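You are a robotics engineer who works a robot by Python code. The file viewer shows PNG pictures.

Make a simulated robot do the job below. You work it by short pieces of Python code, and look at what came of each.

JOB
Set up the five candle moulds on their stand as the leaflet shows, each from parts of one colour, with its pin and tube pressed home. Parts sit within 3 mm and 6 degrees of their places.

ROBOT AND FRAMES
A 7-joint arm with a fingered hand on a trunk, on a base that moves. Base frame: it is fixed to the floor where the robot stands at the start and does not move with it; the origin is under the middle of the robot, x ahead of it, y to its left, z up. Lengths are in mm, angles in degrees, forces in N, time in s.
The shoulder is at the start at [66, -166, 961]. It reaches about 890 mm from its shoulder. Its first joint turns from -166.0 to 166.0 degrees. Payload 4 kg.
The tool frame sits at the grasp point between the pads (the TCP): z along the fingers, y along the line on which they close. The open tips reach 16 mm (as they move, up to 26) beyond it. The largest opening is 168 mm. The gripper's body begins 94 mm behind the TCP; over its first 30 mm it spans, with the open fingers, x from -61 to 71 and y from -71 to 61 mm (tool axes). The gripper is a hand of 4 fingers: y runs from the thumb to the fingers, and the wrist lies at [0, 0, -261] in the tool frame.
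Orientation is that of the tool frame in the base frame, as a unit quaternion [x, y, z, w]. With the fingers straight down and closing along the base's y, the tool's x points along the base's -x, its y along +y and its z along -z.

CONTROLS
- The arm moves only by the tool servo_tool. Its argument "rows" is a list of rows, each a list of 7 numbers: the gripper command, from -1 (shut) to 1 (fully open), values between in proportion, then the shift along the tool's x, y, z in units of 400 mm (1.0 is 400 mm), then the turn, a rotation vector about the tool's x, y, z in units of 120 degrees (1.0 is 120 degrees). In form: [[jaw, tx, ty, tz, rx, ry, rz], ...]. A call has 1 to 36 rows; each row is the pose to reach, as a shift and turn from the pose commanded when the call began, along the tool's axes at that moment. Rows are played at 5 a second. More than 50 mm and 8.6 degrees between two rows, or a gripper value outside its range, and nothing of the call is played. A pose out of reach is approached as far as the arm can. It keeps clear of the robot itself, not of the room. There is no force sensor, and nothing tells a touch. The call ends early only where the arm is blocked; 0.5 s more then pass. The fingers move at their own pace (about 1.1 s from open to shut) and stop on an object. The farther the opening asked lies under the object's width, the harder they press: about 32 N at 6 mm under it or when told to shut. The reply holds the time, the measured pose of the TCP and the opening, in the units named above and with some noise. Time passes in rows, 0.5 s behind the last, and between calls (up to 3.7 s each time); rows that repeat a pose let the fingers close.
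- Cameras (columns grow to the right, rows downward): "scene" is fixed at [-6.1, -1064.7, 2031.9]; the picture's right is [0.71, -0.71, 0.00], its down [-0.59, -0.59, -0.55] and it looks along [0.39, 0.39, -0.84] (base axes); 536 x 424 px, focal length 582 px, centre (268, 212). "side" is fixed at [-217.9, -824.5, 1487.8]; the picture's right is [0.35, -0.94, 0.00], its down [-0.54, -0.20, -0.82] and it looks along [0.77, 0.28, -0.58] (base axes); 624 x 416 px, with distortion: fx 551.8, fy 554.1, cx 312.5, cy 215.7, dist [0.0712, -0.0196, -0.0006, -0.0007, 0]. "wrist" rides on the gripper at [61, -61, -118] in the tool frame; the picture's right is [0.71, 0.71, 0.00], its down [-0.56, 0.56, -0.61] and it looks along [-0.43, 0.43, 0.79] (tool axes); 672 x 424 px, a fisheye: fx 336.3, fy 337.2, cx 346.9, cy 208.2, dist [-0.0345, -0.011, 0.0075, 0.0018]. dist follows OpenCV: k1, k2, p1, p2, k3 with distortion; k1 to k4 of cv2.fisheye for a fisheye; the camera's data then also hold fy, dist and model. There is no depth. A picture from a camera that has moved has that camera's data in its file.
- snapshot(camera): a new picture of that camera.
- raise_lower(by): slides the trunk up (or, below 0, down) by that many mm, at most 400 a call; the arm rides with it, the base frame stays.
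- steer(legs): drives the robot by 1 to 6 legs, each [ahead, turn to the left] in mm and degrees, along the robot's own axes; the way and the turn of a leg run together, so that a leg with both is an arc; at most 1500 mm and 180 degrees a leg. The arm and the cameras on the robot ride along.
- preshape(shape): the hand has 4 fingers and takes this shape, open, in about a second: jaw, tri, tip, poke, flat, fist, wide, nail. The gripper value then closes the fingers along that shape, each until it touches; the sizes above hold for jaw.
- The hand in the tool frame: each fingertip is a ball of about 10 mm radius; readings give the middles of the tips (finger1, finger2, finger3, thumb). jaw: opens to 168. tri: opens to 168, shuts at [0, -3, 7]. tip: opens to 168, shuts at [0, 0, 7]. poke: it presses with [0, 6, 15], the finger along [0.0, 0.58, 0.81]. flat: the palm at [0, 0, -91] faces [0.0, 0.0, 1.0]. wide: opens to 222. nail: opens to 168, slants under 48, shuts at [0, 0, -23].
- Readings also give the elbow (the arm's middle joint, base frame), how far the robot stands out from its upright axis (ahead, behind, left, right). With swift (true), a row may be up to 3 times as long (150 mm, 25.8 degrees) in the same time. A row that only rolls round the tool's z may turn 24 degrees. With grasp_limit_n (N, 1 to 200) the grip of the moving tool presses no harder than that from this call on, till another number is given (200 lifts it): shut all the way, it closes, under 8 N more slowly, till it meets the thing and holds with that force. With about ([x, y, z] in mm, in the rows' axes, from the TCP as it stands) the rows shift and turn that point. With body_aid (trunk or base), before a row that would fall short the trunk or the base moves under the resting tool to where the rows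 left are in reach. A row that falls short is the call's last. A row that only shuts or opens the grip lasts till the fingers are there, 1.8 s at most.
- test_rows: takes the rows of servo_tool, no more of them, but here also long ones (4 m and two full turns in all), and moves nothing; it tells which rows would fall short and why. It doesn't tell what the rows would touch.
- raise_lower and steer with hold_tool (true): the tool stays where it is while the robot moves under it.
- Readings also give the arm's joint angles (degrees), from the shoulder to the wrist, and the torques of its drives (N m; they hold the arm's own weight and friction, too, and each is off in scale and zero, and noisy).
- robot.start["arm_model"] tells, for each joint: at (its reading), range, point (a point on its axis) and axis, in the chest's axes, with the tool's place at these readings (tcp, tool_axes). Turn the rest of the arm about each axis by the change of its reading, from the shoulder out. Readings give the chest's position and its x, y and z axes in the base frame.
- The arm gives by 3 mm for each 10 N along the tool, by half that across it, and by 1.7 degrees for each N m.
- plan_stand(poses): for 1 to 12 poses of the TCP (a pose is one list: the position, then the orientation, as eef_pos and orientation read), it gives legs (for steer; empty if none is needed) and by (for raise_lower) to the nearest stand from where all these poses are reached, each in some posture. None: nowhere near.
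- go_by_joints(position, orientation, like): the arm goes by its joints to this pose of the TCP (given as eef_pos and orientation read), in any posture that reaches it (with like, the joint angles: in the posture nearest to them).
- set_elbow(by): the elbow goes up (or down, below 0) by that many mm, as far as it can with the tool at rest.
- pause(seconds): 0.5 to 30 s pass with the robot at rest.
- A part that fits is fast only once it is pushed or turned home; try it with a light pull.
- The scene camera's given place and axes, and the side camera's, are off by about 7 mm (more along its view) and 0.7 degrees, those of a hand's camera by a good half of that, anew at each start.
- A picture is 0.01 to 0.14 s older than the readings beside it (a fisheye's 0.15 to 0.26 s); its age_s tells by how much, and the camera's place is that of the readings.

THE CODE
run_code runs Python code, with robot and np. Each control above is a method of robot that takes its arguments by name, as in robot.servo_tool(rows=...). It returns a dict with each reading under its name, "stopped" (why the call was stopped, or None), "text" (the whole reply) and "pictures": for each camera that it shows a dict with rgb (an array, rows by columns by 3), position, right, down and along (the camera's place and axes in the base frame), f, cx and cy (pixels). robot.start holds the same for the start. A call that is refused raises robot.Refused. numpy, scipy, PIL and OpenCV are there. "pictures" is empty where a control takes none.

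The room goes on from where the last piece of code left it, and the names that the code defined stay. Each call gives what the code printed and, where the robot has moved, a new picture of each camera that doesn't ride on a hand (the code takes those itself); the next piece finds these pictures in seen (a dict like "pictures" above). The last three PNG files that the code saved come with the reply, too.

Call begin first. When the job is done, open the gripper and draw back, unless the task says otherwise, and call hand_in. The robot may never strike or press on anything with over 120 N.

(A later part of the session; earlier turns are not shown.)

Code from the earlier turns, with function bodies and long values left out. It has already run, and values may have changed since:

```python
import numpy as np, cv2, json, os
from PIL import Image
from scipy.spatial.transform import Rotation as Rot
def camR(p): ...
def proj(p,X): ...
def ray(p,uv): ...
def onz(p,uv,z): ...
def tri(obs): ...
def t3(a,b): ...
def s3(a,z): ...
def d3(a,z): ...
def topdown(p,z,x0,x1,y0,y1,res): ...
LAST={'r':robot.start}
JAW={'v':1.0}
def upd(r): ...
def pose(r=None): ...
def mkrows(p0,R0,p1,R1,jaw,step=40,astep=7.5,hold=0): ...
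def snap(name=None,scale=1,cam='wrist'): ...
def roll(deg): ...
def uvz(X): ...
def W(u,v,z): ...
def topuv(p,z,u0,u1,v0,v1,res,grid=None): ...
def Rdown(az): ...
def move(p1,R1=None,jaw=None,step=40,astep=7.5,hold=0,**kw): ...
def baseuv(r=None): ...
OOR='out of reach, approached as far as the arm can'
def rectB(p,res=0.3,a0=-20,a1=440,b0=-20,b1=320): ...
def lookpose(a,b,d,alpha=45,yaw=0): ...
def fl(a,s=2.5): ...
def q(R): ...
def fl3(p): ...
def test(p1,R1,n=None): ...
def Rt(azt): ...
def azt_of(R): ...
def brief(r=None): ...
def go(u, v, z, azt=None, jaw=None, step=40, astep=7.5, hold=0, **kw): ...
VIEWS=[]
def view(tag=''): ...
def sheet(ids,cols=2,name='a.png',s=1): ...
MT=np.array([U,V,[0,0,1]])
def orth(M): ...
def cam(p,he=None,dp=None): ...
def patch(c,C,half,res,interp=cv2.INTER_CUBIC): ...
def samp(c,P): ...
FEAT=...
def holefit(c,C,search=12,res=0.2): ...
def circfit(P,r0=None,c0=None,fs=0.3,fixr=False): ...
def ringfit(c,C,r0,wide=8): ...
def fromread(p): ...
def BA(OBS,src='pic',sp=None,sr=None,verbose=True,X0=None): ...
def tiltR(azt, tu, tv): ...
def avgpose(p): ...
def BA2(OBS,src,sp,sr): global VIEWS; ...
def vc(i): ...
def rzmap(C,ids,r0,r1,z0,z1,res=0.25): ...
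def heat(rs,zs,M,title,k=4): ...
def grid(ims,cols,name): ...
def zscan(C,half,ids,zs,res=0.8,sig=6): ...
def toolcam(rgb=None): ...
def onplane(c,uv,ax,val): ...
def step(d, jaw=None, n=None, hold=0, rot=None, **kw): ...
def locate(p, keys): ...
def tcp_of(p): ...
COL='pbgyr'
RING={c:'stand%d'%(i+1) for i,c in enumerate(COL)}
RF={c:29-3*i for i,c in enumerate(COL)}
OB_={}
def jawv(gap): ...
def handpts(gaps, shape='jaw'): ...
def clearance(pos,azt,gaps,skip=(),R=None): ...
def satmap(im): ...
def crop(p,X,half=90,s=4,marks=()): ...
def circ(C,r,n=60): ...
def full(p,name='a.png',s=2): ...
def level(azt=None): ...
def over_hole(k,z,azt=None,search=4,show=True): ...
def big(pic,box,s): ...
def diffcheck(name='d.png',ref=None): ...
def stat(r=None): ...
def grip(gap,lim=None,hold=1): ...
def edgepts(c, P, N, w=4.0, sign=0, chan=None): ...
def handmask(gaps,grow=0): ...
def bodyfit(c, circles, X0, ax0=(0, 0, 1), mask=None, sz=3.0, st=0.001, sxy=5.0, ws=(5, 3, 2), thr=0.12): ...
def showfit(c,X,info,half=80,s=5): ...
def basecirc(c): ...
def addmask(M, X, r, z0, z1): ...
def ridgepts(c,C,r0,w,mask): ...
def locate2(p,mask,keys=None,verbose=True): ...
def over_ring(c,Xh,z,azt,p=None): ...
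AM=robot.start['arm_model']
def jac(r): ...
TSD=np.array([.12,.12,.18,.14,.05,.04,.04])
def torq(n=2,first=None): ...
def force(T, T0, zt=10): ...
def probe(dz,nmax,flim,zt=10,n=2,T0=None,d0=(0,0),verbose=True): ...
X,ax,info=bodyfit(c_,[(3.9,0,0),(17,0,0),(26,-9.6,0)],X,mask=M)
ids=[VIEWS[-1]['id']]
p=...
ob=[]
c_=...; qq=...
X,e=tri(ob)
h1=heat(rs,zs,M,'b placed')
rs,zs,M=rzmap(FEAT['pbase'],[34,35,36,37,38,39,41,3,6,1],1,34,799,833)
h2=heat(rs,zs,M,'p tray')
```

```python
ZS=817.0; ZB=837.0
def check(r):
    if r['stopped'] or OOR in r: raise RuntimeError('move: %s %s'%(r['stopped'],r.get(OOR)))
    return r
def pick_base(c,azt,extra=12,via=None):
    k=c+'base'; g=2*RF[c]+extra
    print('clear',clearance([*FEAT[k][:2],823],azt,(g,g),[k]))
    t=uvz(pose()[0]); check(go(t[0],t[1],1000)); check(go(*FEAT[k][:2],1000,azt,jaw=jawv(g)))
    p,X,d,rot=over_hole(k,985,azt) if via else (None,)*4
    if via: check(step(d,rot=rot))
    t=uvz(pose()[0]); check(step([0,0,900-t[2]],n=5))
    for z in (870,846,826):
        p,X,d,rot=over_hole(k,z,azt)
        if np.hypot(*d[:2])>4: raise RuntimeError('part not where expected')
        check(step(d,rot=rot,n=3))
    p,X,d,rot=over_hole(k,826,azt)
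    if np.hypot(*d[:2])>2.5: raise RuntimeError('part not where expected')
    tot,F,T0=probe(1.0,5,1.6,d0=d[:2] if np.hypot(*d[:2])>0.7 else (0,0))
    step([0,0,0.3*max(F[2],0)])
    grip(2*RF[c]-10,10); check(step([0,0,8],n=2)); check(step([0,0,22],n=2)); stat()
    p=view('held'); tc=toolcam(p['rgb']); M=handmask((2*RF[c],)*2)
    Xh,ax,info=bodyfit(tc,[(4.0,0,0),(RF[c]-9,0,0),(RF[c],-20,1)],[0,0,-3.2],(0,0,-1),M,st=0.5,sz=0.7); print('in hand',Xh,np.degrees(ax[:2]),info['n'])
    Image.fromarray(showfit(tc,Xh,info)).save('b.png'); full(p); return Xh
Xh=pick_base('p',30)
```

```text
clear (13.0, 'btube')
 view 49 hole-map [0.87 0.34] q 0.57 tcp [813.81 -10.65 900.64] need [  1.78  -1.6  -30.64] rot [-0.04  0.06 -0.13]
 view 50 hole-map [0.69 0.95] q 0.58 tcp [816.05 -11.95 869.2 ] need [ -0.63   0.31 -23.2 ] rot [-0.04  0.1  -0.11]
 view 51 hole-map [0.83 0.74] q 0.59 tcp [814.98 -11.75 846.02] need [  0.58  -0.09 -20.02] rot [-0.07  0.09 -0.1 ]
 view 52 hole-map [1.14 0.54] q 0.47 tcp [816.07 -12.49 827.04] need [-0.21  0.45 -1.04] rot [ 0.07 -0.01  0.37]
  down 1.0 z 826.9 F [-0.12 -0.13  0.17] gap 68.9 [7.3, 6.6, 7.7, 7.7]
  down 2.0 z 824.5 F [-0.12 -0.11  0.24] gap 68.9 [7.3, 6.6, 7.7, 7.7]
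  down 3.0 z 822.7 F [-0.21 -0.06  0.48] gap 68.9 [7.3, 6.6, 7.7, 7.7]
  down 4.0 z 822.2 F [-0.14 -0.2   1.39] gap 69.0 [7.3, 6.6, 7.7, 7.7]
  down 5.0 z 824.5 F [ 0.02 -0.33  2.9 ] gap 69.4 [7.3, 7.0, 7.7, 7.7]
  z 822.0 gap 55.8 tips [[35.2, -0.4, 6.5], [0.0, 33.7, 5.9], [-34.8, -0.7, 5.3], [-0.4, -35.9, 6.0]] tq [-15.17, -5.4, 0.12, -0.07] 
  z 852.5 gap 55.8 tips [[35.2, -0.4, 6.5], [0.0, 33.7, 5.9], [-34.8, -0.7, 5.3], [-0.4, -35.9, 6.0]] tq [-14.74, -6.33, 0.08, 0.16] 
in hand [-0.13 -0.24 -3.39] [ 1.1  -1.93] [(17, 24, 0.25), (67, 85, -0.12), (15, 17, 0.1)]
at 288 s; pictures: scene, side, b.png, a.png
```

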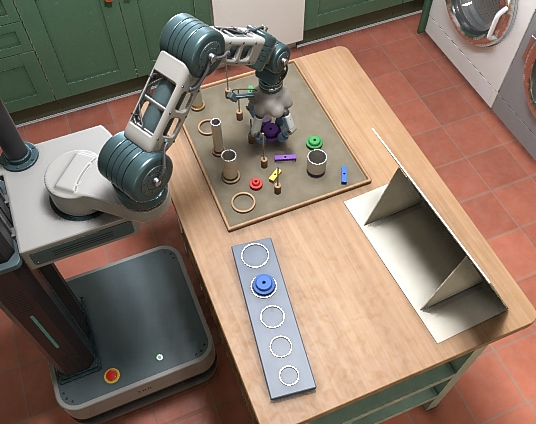

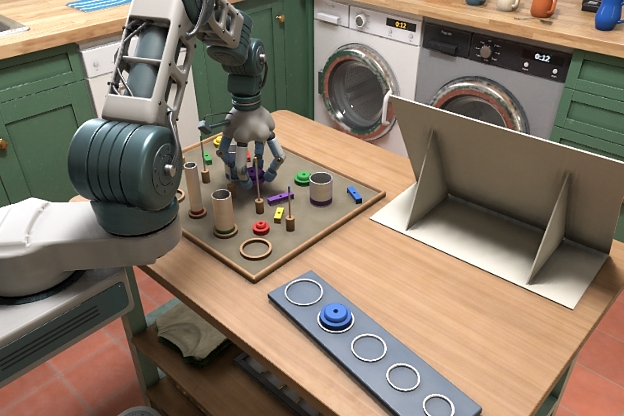

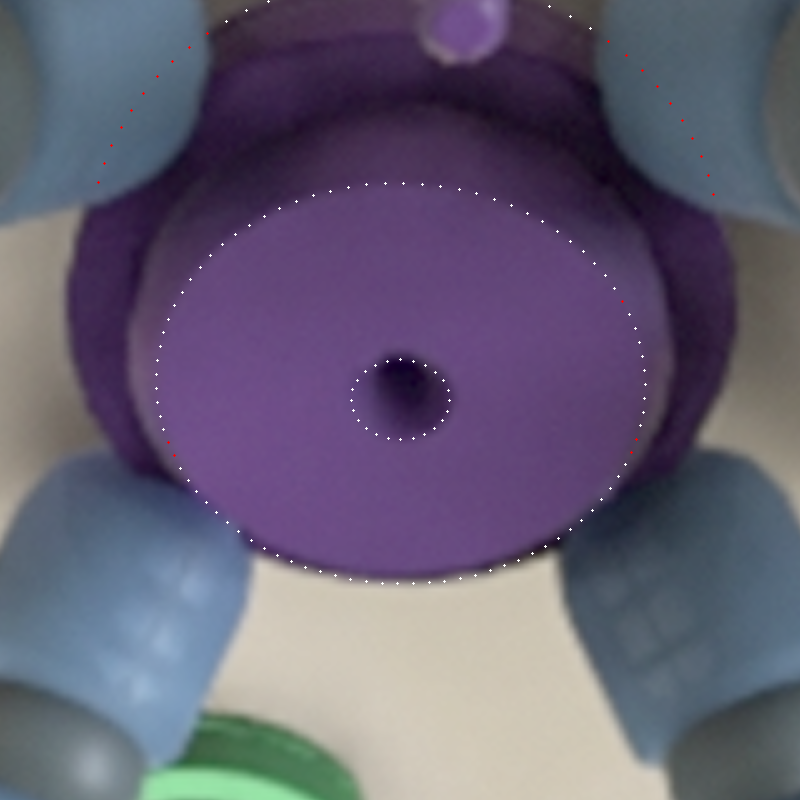

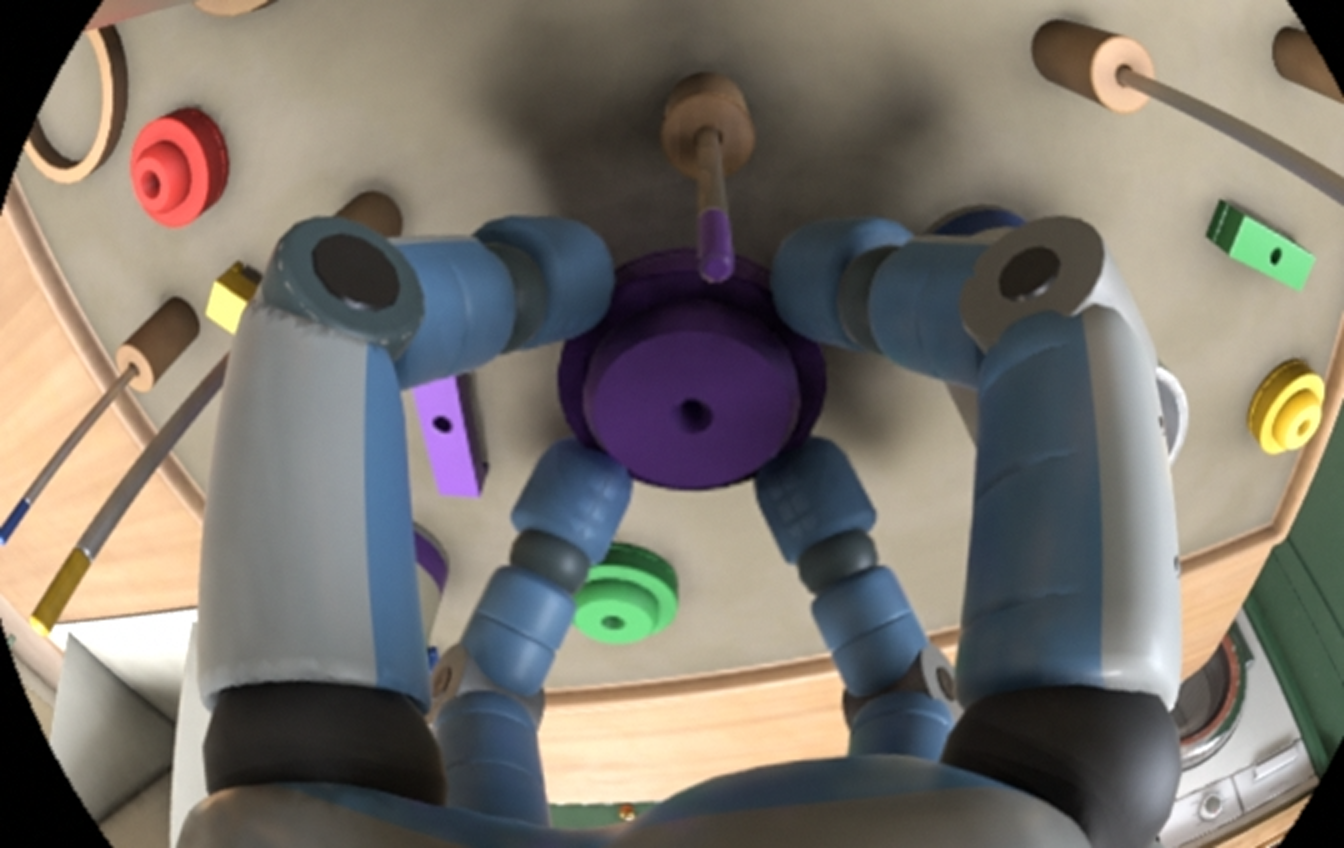

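```python
PLACED={'b'}
def freerings(): return [RING[c] for c in COL if c not in PLACED]
def over_ring(c,Xh,z,azt,p=None):
    p=p or view('ring'); M=addmask(handmask((2*RF[c],)*2,1),Xh,RF[c]+1,Xh[2],Xh[2]+21)
    locate2(p,M,freerings()); t,Rw=tcp_of(p); B=t+Rw@(Xh+[0,0,20])
    d=np.array([*(FEAT[RING[c]]-B)[:2],z-B[2]]); rot=level(azt); print(' view',p['id'],'tcp',t,'bottom',B,'need',d,'rot',rot)
    return p,d,rot
def place_base(c,Xh,azt):
    t=uvz(pose()[0]); check(step([0,0,1000-t[2]],n=6)); T=FEAT[RING[c]]
    check(go(T[0]+30,max(T[1],-400),1000,(azt+azt_of(pose()[1]))/2)); check(go(T[0],T[1],900,azt)); stat()
    for z in (845,825):
        p,d,rot=over_ring(c,Xh,z,azt)
        if np.hypot(*d[:2])>5: raise RuntimeError('ring not where expected')
        check(step(d,rot=rot,n=3))
    p=view('low'); Image.fromarray(crop(p,T,90,4)).save('b.png')
    step([0,0,-3]); tot,F,T0=probe(1.2,7,2.0)
    step([0,0,0.3*F[2]]); grip(2*RF[c]-10,3,hold=0); grip(2*RF[c]+10); step([0,0,12],n=2); step([0,0,45],n=2)
    PLACED.add(c); OB_[c+'base']=(*T[:2],RF[c],837)
    p=view('check'); X,qq=holefit(vc(p),[*T[:2],836],4); print('placed offset',(X-T)[:2],qq); full(p)
place_base('p',Xh,-52)
```

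```text
z 900.1 gap 55.9 tips [[35.2, -0.4, 6.5], [0.0, 33.7, 5.9], [-34.8, -0.7, 5.3], [-0.4, -35.9, 6.0]] tq [-9.88, -5.53, -0.08, 0.2] 
  locate {'1': 35, '3': 82, '4': 71, '5': 46} mad 0.14 dp [-0.09 -0.23  0.27]
 view 54 tcp [ 638.97 -339.14  900.65] bottom [ 638.66 -338.97  884.04] need [  0.7    0.64 -39.04] rot [-0.22 -0.18  0.02]
  locate {'1': 22, '3': 72, '4': 62, '5': 11} mad 0.13 dp [ 0.39 -0.92  0.5 ]
 view 55 tcp [ 639.54 -338.19  861.02] bottom [ 639.36 -338.09  844.41] need [ -0.    -0.24 -19.41] rot [ 0.    0.25 -0.02]
  down 1.2 z 837.5 F [-0.1  -0.05 -0.09] gap 55.9 [6.5, 5.9, 5.3, 6.0]
  down 2.4 z 835.6 F [-0.06 -0.05 -0.16] gap 55.9 [6.5, 5.9, 5.3, 6.0]
  down 3.6 z 834.2 F [-0.07 -0.02 -0.29] gap 56.1 [5.2, 5.9, 5.3, 6.0]
  down 4.8 z 834.6 F [-0.04 -0.    0.06] gap 55.9 [5.2, 5.9, 5.3, 6.0]
  down 6.0 z 834.2 F [-0.2   0.19  1.47] gap 55.9 [5.2, 5.9, 5.3, 6.0]
  down 7.2 z 833.2 F [-0.31  0.22  3.88] gap 56.0 [5.9, 5.9, 5.3, 6.0]
  z 833.5 gap 57.4 tips [[35.1, -0.1, 6.2], [0.6, 35.2, 5.0], [-36.2, 0.0, 5.7], [-0.4, -35.9, 6.0]] tq [-10.11, -4.37, 0.07, 0.03] 
  z 832.5 gap 66.9 tips [[41.1, 0.0, 6.4], [-0.1, 40.1, 5.3], [-40.1, -0.5, 5.7], [0.1, -41.2, 6.6]] tq [-10.13, -3.87, 0.04, 0.03] 
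placed offset [1.05 0.58] 0.579319441070678
at 310 s; pictures: scene, side, b.png, a.png
```

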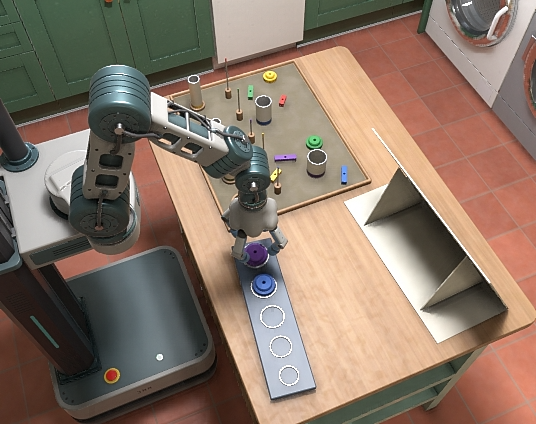

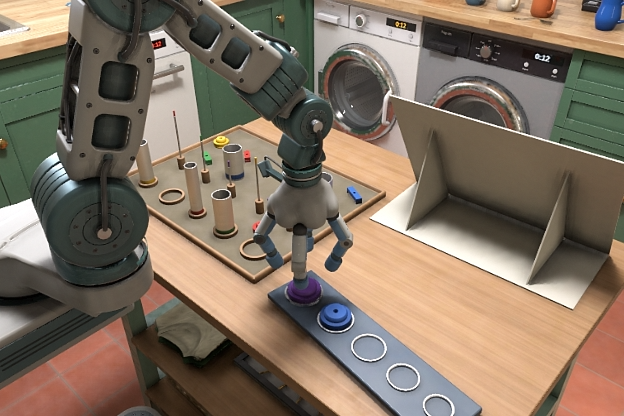

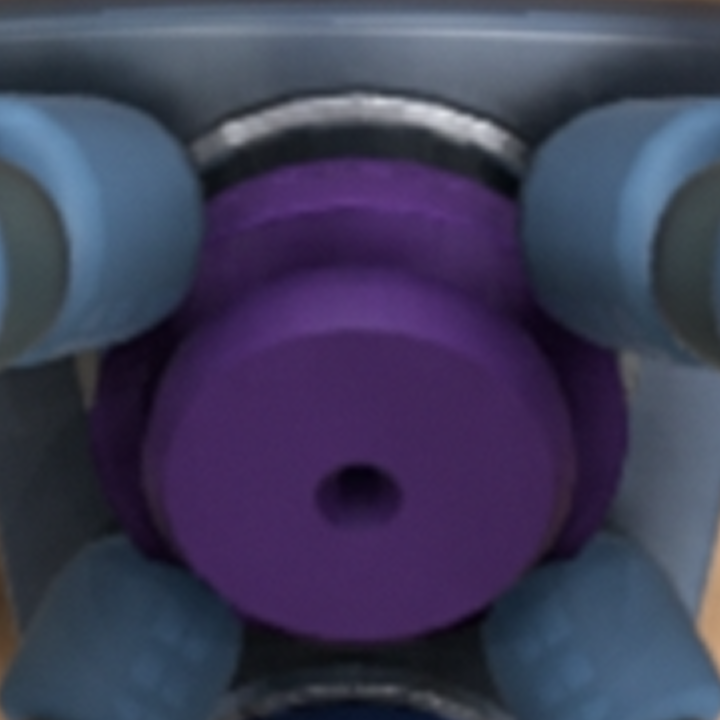

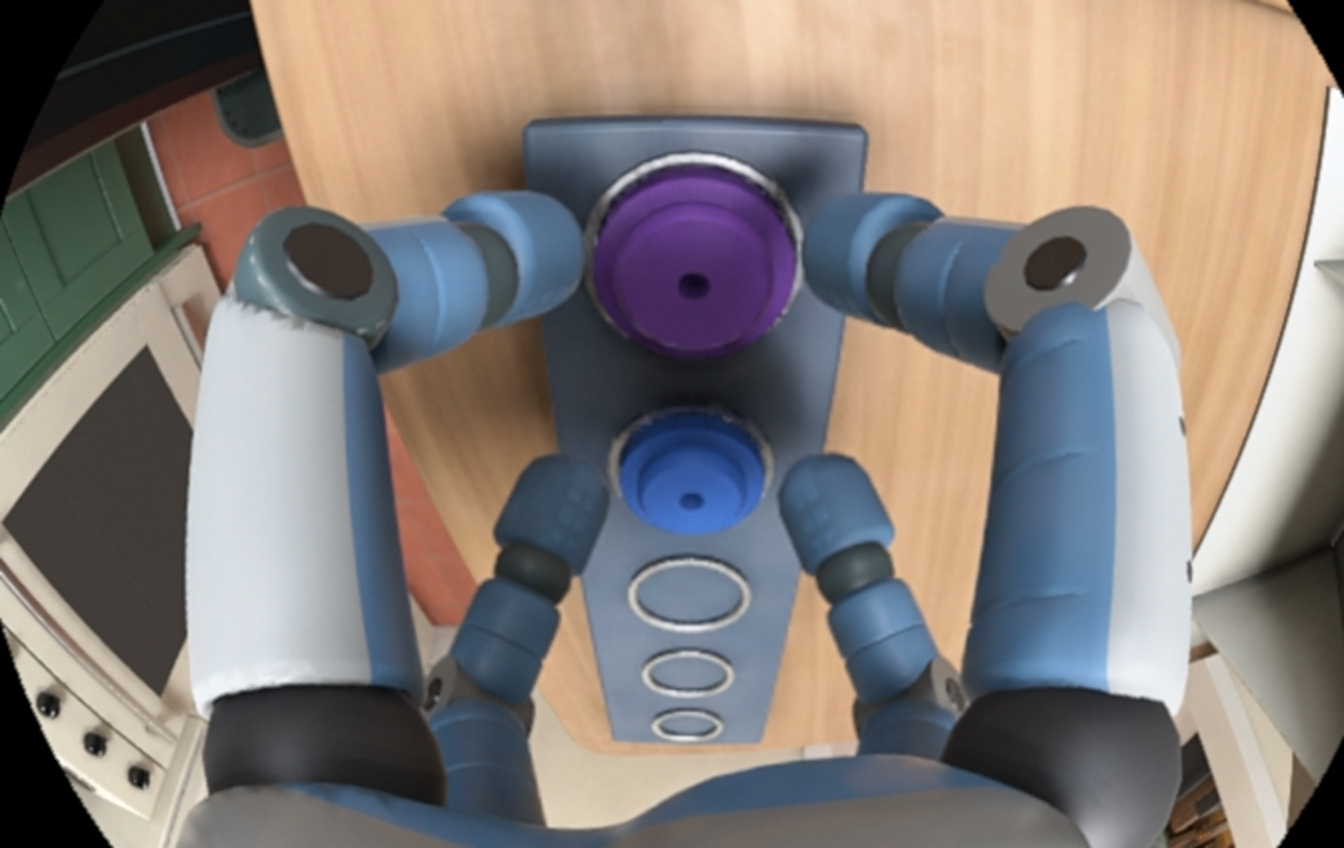

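```python
Xh=pick_base('g',27)
```

```text
clear (13.8, 'pbar0')
 view 58 hole-map [0.73 0.73] q 0.63 tcp [919.87 -69.98 900.82] need [ -0.02  -0.32 -30.82] rot [-0.27 -0.2   0.14]
 view 59 hole-map [0.57 0.96] q 0.64 tcp [920.07 -69.88 870.31] need [ -0.38  -0.19 -24.31] rot [-0.02  0.35 -0.39]
 view 60 hole-map [ 1.62 -0.08] q 0.65 tcp [919.55 -71.05 846.82] need [  1.2   -0.07 -20.82] rot [-0.22 -0.25  0.16]
 view 61 hole-map [1.25 0.75] q 0.67 tcp [920.86 -71.09 824.87] need [-0.49  0.8   1.13] rot [0.51 0.08 0.13]
  down 1.0 z 824.5 F [-0.01 -0.02 -0.13] gap 58.3 [5.9, 6.9, 6.8, 6.5]
  down 2.0 z 824.1 F [-0.04 -0.09  0.1 ] gap 58.4 [5.9, 7.1, 6.8, 6.5]
  down 3.0 z 824.0 F [-0.47 -0.12  2.57] gap 58.4 [5.9, 6.1, 6.8, 6.5]
  z 822.7 gap 45.8 tips [[29.1, 0.1, 4.3], [0.3, 29.8, 5.1], [-29.0, -0.7, 4.8], [0.3, -30.2, 6.1]] tq [-17.31, -6.54, 0.1, 0.09] 
  z 853.4 gap 45.8 tips [[29.1, 0.1, 4.3], [0.3, 29.8, 5.1], [-29.0, -0.7, 4.8], [0.3, -30.2, 6.1]] tq [-16.84, -6.4, 0.11, 0.17] 
in hand [ 0.22 -0.11 -4.31] [ 2.66 -2.57] [(9, 21, 0.42), (52, 67, -0.0), (14, 15, -0.08)]
at 328 s; pictures: scene, side, b.png, a.png
```

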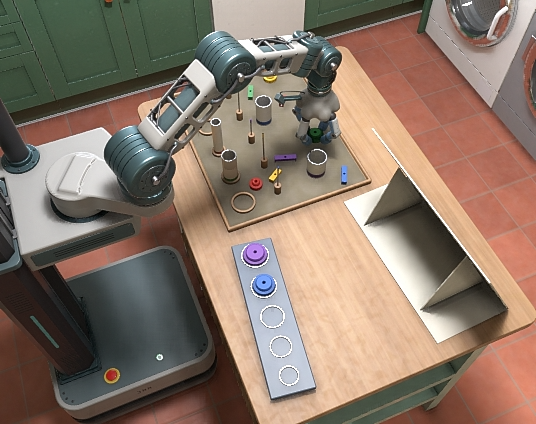

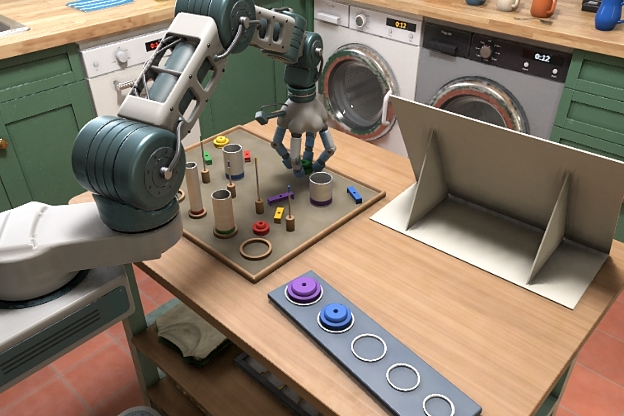

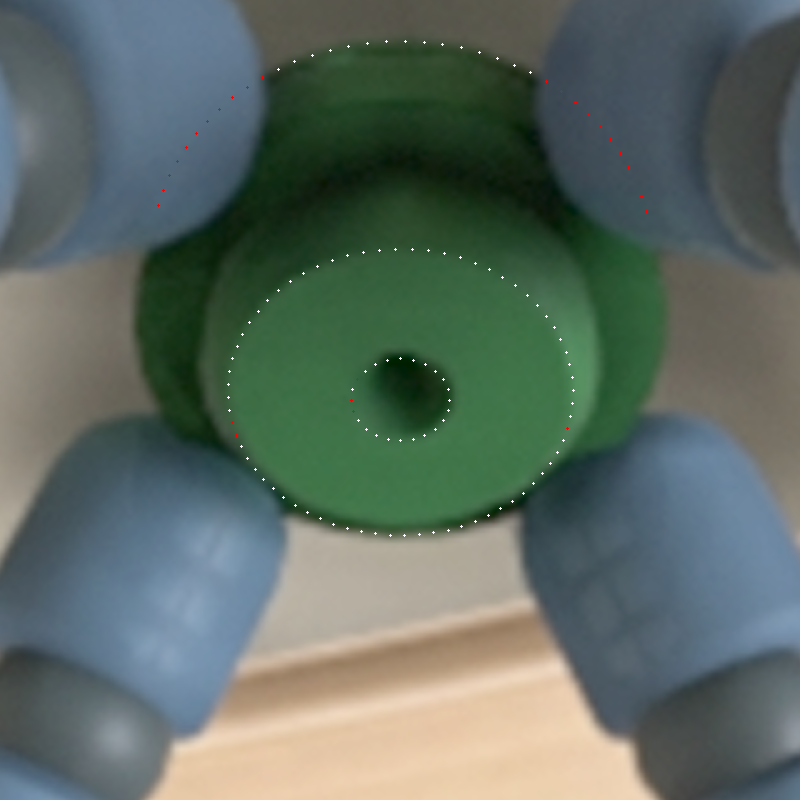

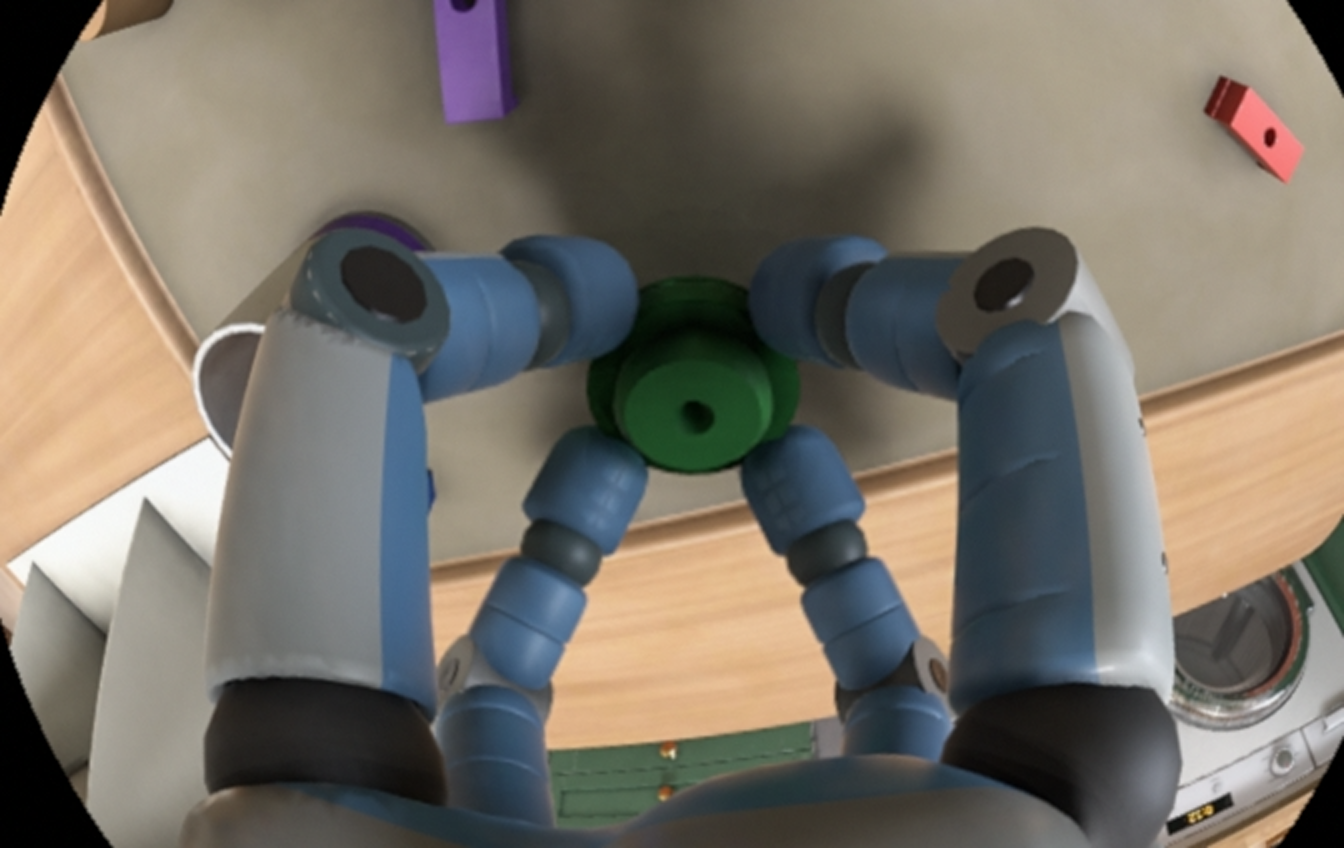

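```python
place_base('g',np.array([0,0,-3.6]),-52)
Image.open('a.png').save('c.png')
Xh=pick_base('y',72)
```

```text
z 899.1 gap 45.6 tips [[29.1, 0.1, 4.3], [-0.4, 29.1, 6.2], [-29.2, 0.3, 5.6], [-0.1, -28.6, 5.2]] tq [-11.98, -5.81, 0.19, 0.06] 
  locate {'3': 39, '4': 0, '5': 88} mad 0.22 dp [-0.89 -0.12 -0.5 ]
 view 63 tcp [ 619.36 -499.18  898.92] bottom [ 619.36 -499.33  882.52] need [ -2.38   0.79 -37.52] rot [ 0.51 -0.02 -0.11]
  locate {'3': 22, '4': 29, '5': 78} mad 0.20 dp [-0.7   0.21  0.33]
 view 64 tcp [ 615.75 -498.01  861.57] bottom [ 615.8  -498.    845.17] need [  1.18  -0.54 -20.17] rot [-0.03  0.18 -0.12]
  down 1.2 z 837.3 F [0.02 0.01 0.03] gap 45.0 [4.3, 5.2, 5.6, 6.1]
  down 2.4 z 835.7 F [0.02 0.09 0.26] gap 45.0 [4.3, 5.2, 5.6, 6.1]
  down 3.6 z 835.4 F [-0.05 -0.08  0.55] gap 45.0 [4.3, 5.2, 5.6, 6.1]
  down 4.8 z 835.3 F [ 0.13 -0.11  1.92] gap 45.8 [4.3, 5.2, 5.6, 6.1]
  down 6.0 z 835.0 F [ 0.25 -0.33  2.93] gap 45.3 [4.3, 5.2, 5.6, 6.2]
  z 835.1 gap 44.3 tips [[30.1, -0.2, 6.1], [0.8, 29.8, 5.2], [-30.6, -0.1, 6.3], [0.3, -31.1, 6.3]] tq [-11.73, -4.92, 0.07, 0.19] 
  z 832.2 gap 55.2 tips [[34.2, 1.0, 6.4], [-0.2, 34.7, 5.9], [-35.7, 0.0, 5.6], [0.2, -36.0, 5.7]] tq [-13.04, -5.12, 0.13, 0.01] 
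placed offset [-0.34  1.07] 0.5810936233750124
clear (26.3, 'gbar6')
 view 67 hole-map [-0.05  1.86] q 0.58 tcp [905.1  212.11 902.14] need [  0.52   0.72 -32.14] rot [ 0.12 -0.19 -0.15]
 view 68 hole-map [0.46 2.2 ] q 0.60 tcp [905.37 213.18 869.68] need [  0.76  -0.02 -23.68] rot [ 0.13 -0.15 -0.14]
 view 69 hole-map [1.01 1.17] q 0.59 tcp [906.98 212.56 846.16] need [ -0.3   -0.43 -20.16] rot [ 0.14 -0.1   0.32]
 view 70 hole-map [0.17 1.57] q 0.59 tcp [906.93 214.82 831.43] need [-1.09 -2.29 -5.43] rot [-1.16  0.61 -0.22]
Traceback (most recent call last):
  File "code55", line 4, in <module>
    Xh=pick_base('y',72)
  File "code52", line 18, in pick_base
    if np.hypot(*d[:2])>2.5: raise RuntimeError('part not where expected')
                             ^^^^^^^^^^^^^^^^^^^^^^^^^^^^^^^^^^^^^^^^^^^^^
RuntimeError: part not where expected
at 364 s; pictures: scene, side, b.png, a.png, c.png
```

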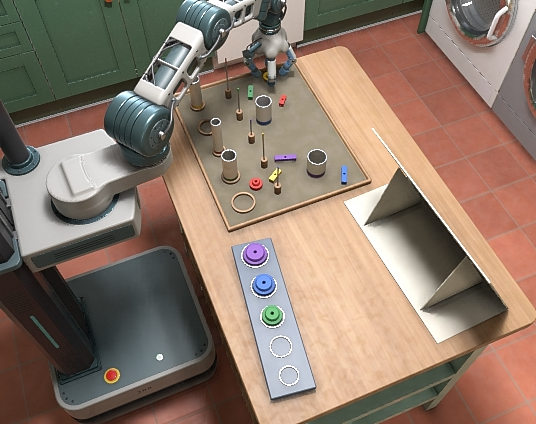

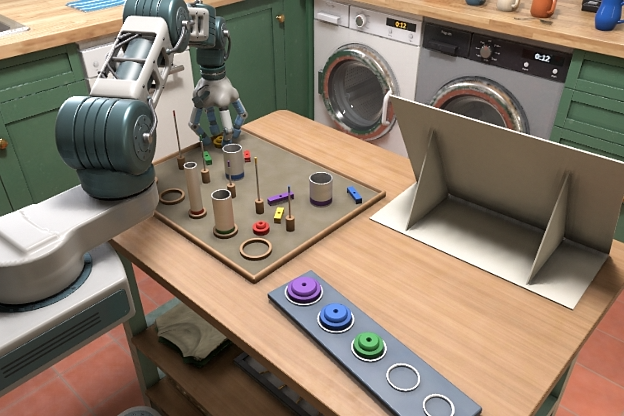

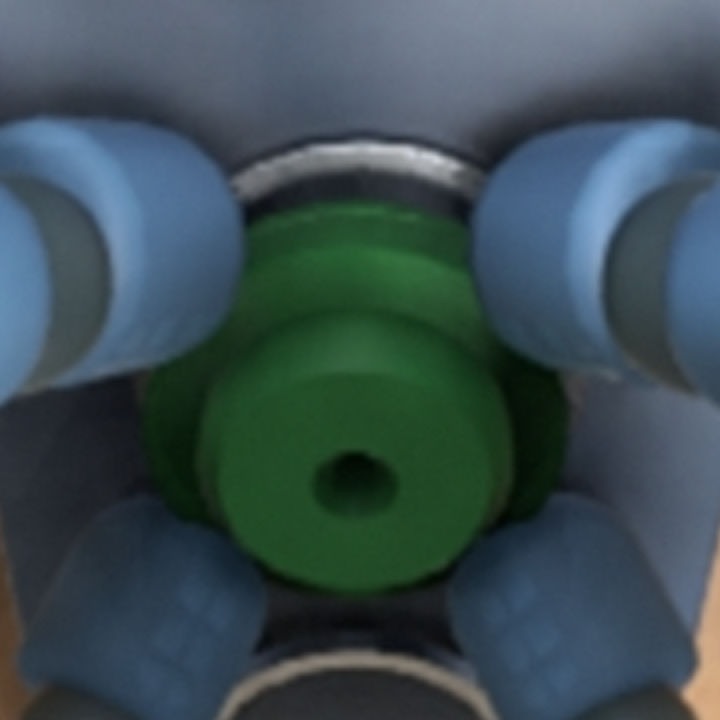

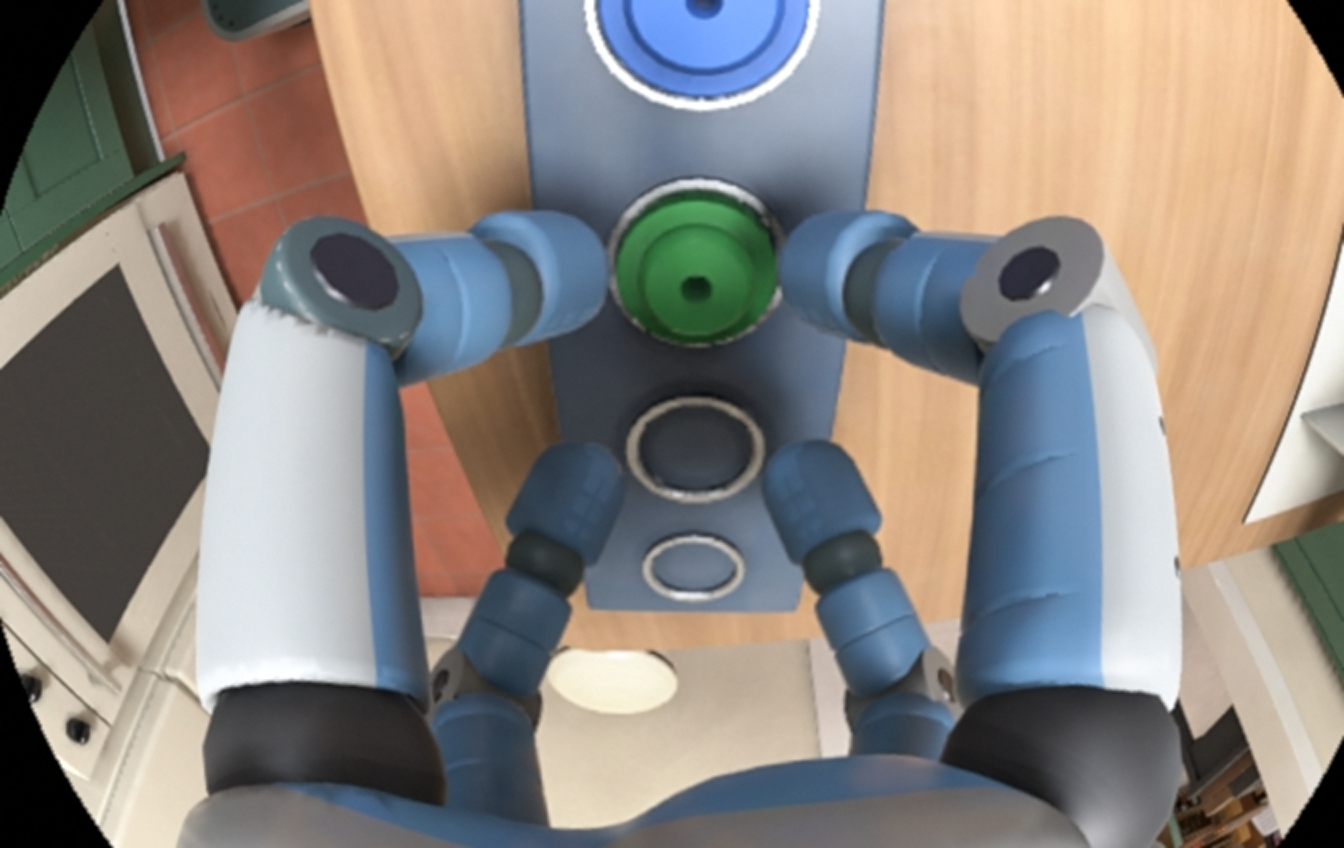

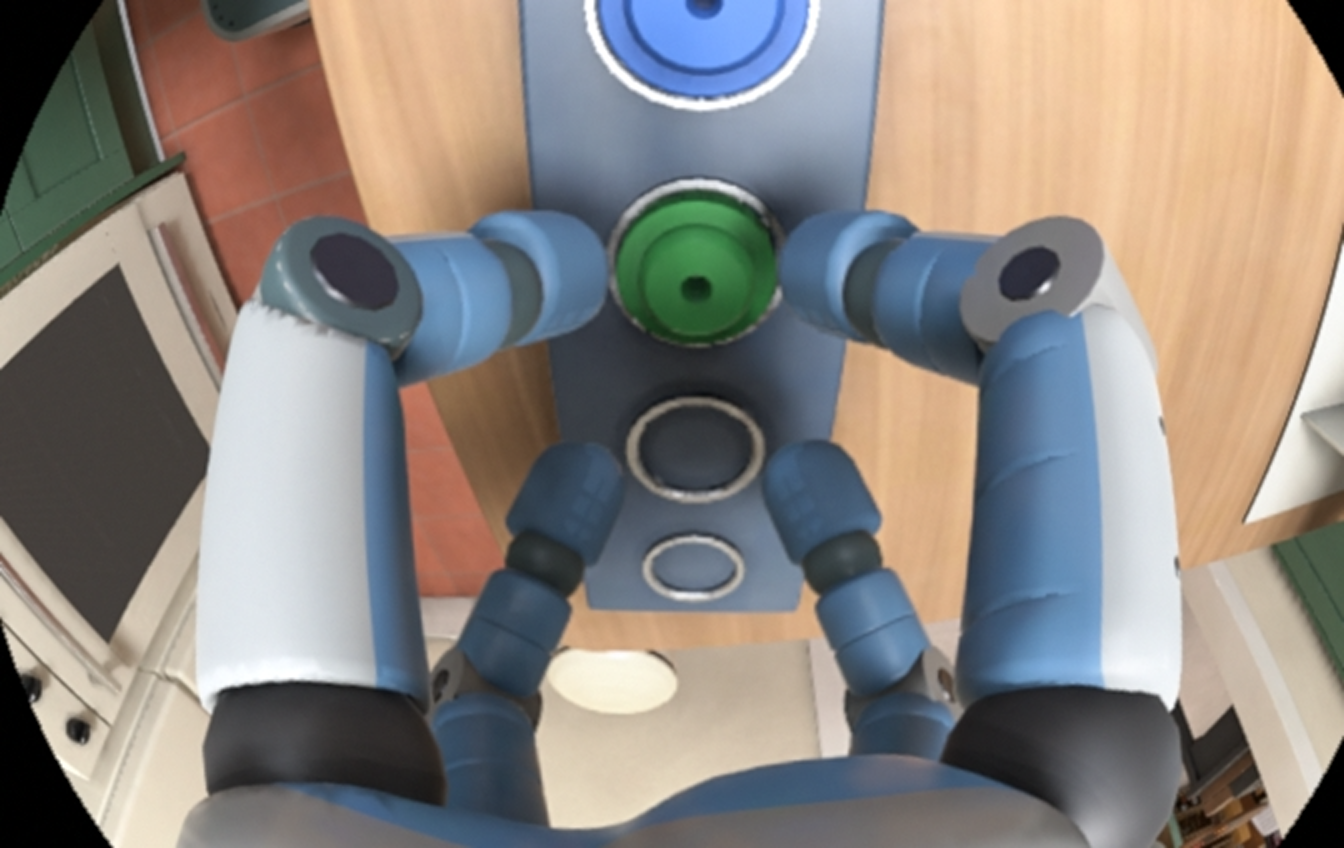

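```python
stat(); p0=VIEWS[-1]
step([0,0,30],n=3); stat(); p=view('rim')
sheet([p0['id'],p['id']],1,'a.png',1.6)
ims_=[patch(vc(i),[905,235,817],50,0.25) for i in (2,4,67,68)]
for im in ims_:
    for v in range(190,285,10):
        x=int(200-(v-235)/.25); im[::5,x]=255; cv2.putText(im,str(v),(x-12,12),0,0.35,(0,0,0),1)
grid(ims_,4,'b.png')
```

```text
z 830.7 gap 51.6 tips [[34.4, 0.0, 5.7], [0.1, 32.9, 6.7], [-35.0, 1.0, 7.0], [-0.5, -35.7, 7.4]] tq [-11.69, -3.41, 0.42, 0.23] 
  z 855.4 gap 51.4 tips [[34.4, 0.0, 5.7], [0.0, 36.6, 6.9], [-35.0, 1.0, 7.0], [-0.5, -35.7, 7.4]] tq [-17.83, -7.15, 0.15, 0.14]
at 366 s; pictures: scene, side, a.png, b.png
```

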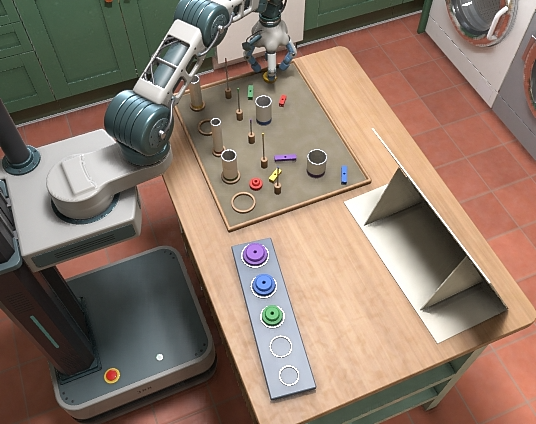

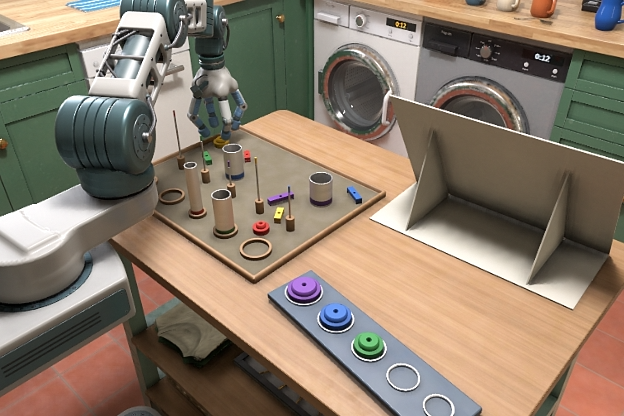

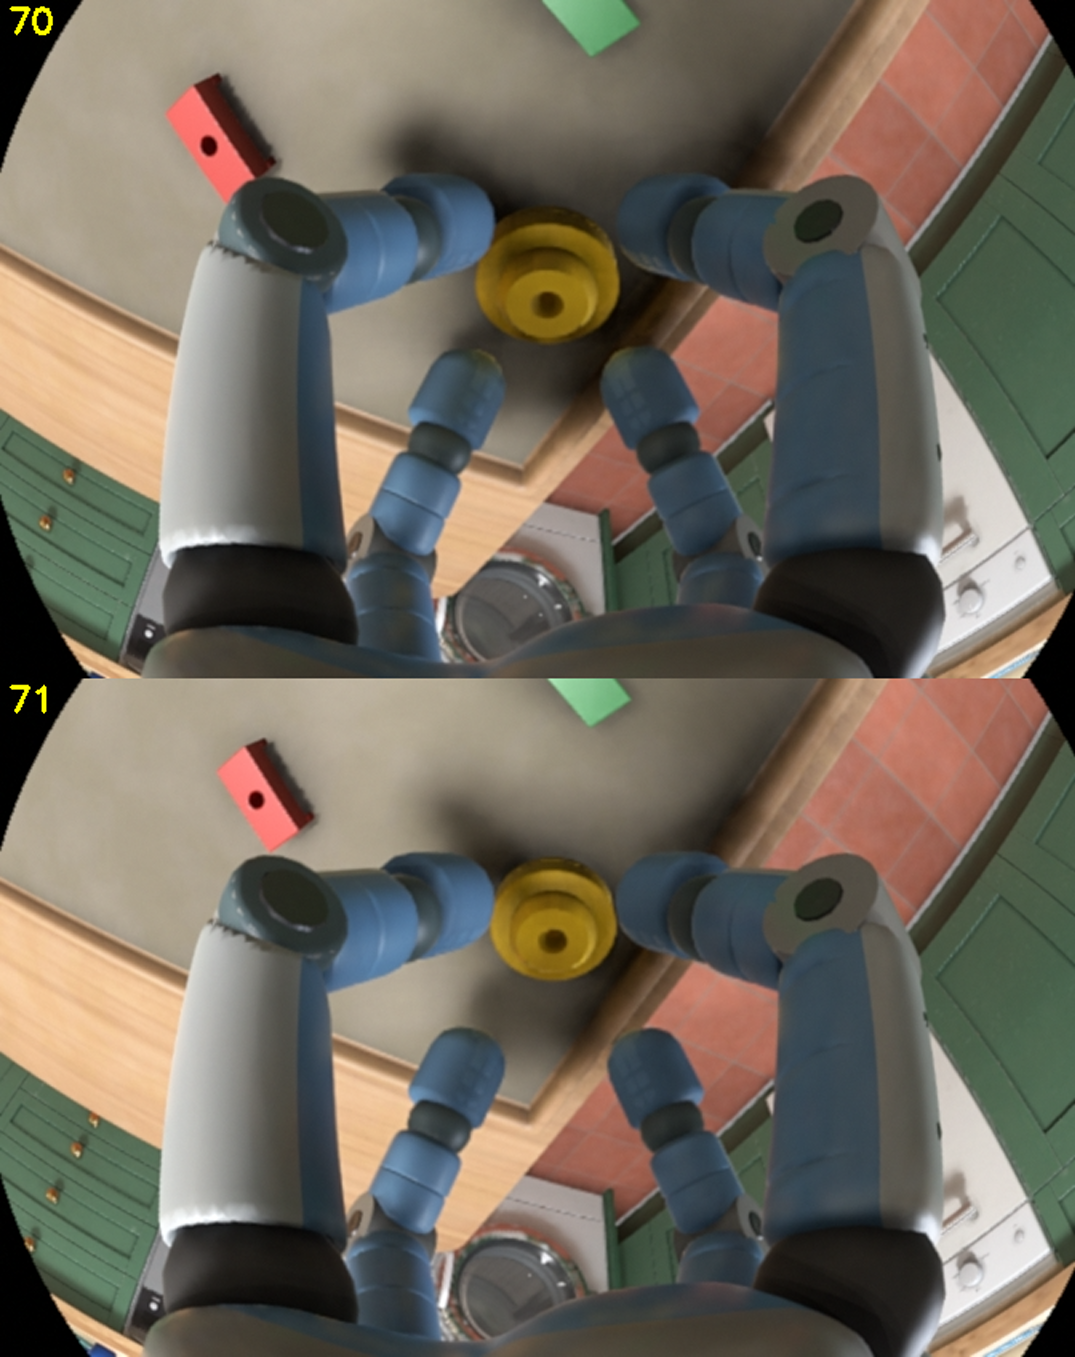

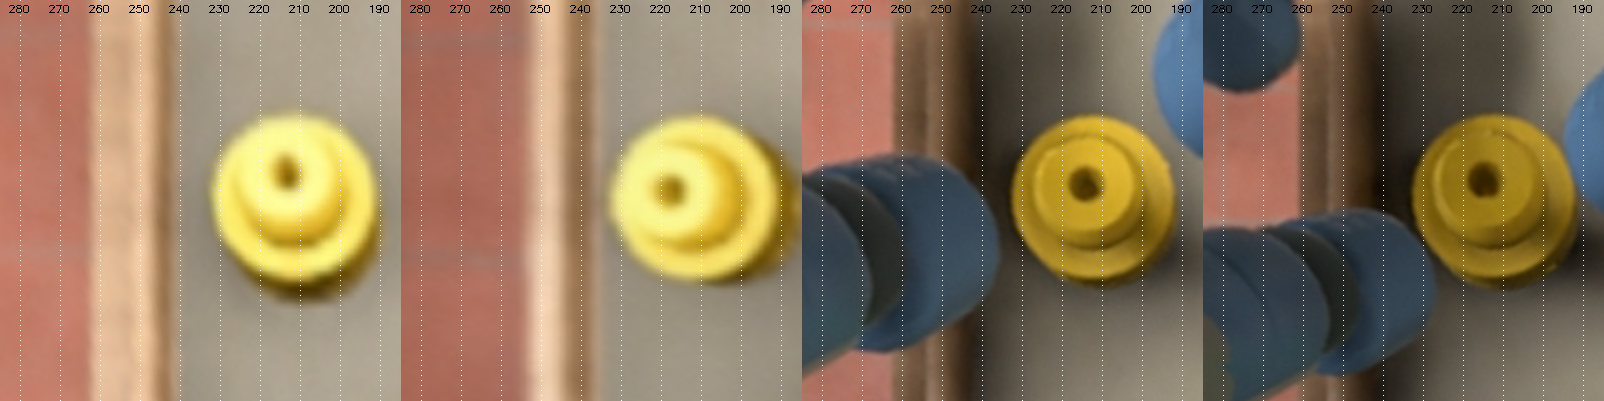

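```python
FEAT['ybase'][:2]+=[0.4,1.3]
# tray rim into the model
for j,u in enumerate(np.arange(606,1000,6)): OB_['rimL%d'%j]=(u,247.5,4,814); OB_['rimR%d'%j]=(u,-240,4,814)
for j,v in enumerate(np.arange(-240,248,6)): OB_['rimF%d'%j]=(995,v,4,814); OB_['rimN%d'%j]=(609,v,4,814)
print([(a,*clearance([*FEAT['ybase'][:2],823],a,(None,52),['ybase'])) for a in range(-30,41,10)])
check(step([0,0,110],n=5))
r=upd(robot.preshape(shape='tip')); JAW['v']=1
check(go(*FEAT['ybase'][:2],960,20,jaw=jawv(52))); r=upd(robot.pause(seconds=1)); stat()
k='ybase'
for z in (900,870,846):
    p,X,d,rot=over_hole(k,z,20); check(step(d,rot=rot,n=3))
p,X,d,rot=over_hole(k,826,20); stat(); full(p)
```

```text
[(-30, 1.7, 'rimL45'), (-20, 7.4, 'rimL44'), (-10, 4.1, 'rbar0'), (0, 5.4, 'rbar0'), (10, 13.2, 'rimL56'), (20, 7.4, 'rimL56'), (30, 1.7, 'rimL55'), (40, -2.9, 'rimL55')]
  z 960.7 gap 52.2 tips [[124.5, 0.5, -13.2], [-0.9, 36.4, 6.3], [-123.8, 0.0, -13.1], [-0.3, -34.4, 7.5]] tq [-17.6, -7.33, 0.1, 0.06] 
 view 72 hole-map [-0.44 -1.44] q 0.56 tcp [906.27 213.64 961.63] need [ -0.64  -2.82 -61.63] rot [ 0.2   0.18 -0.2 ]
 view 73 hole-map [-0.17  0.03] q 0.59 tcp [904.95 212.36 900.36] need [  0.95  -0.07 -30.36] rot [-0.45 -0.07  0.38]
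 view 74 hole-map [0.75 0.1 ] q 0.59 tcp [907.14 212.18 869.3 ] need [ -0.31   0.18 -23.3 ] rot [-0.06 -0.23 -0.17]
 view 75 hole-map [0.51 0.22] q 0.60 tcp [905.87 211.69 845.73] need [  0.71   0.79 -19.73] rot [ 0.22  0.24 -0.13]
  z 845.8 gap 52.3 tips [[124.5, 0.5, -13.2], [-0.9, 36.4, 6.3], [-123.8, 0.0, -13.1], [-0.3, -34.4, 7.5]] tq [-17.89, -6.72, 0.05, 0.14]
at 376 s; pictures: scene, side, a.png
```

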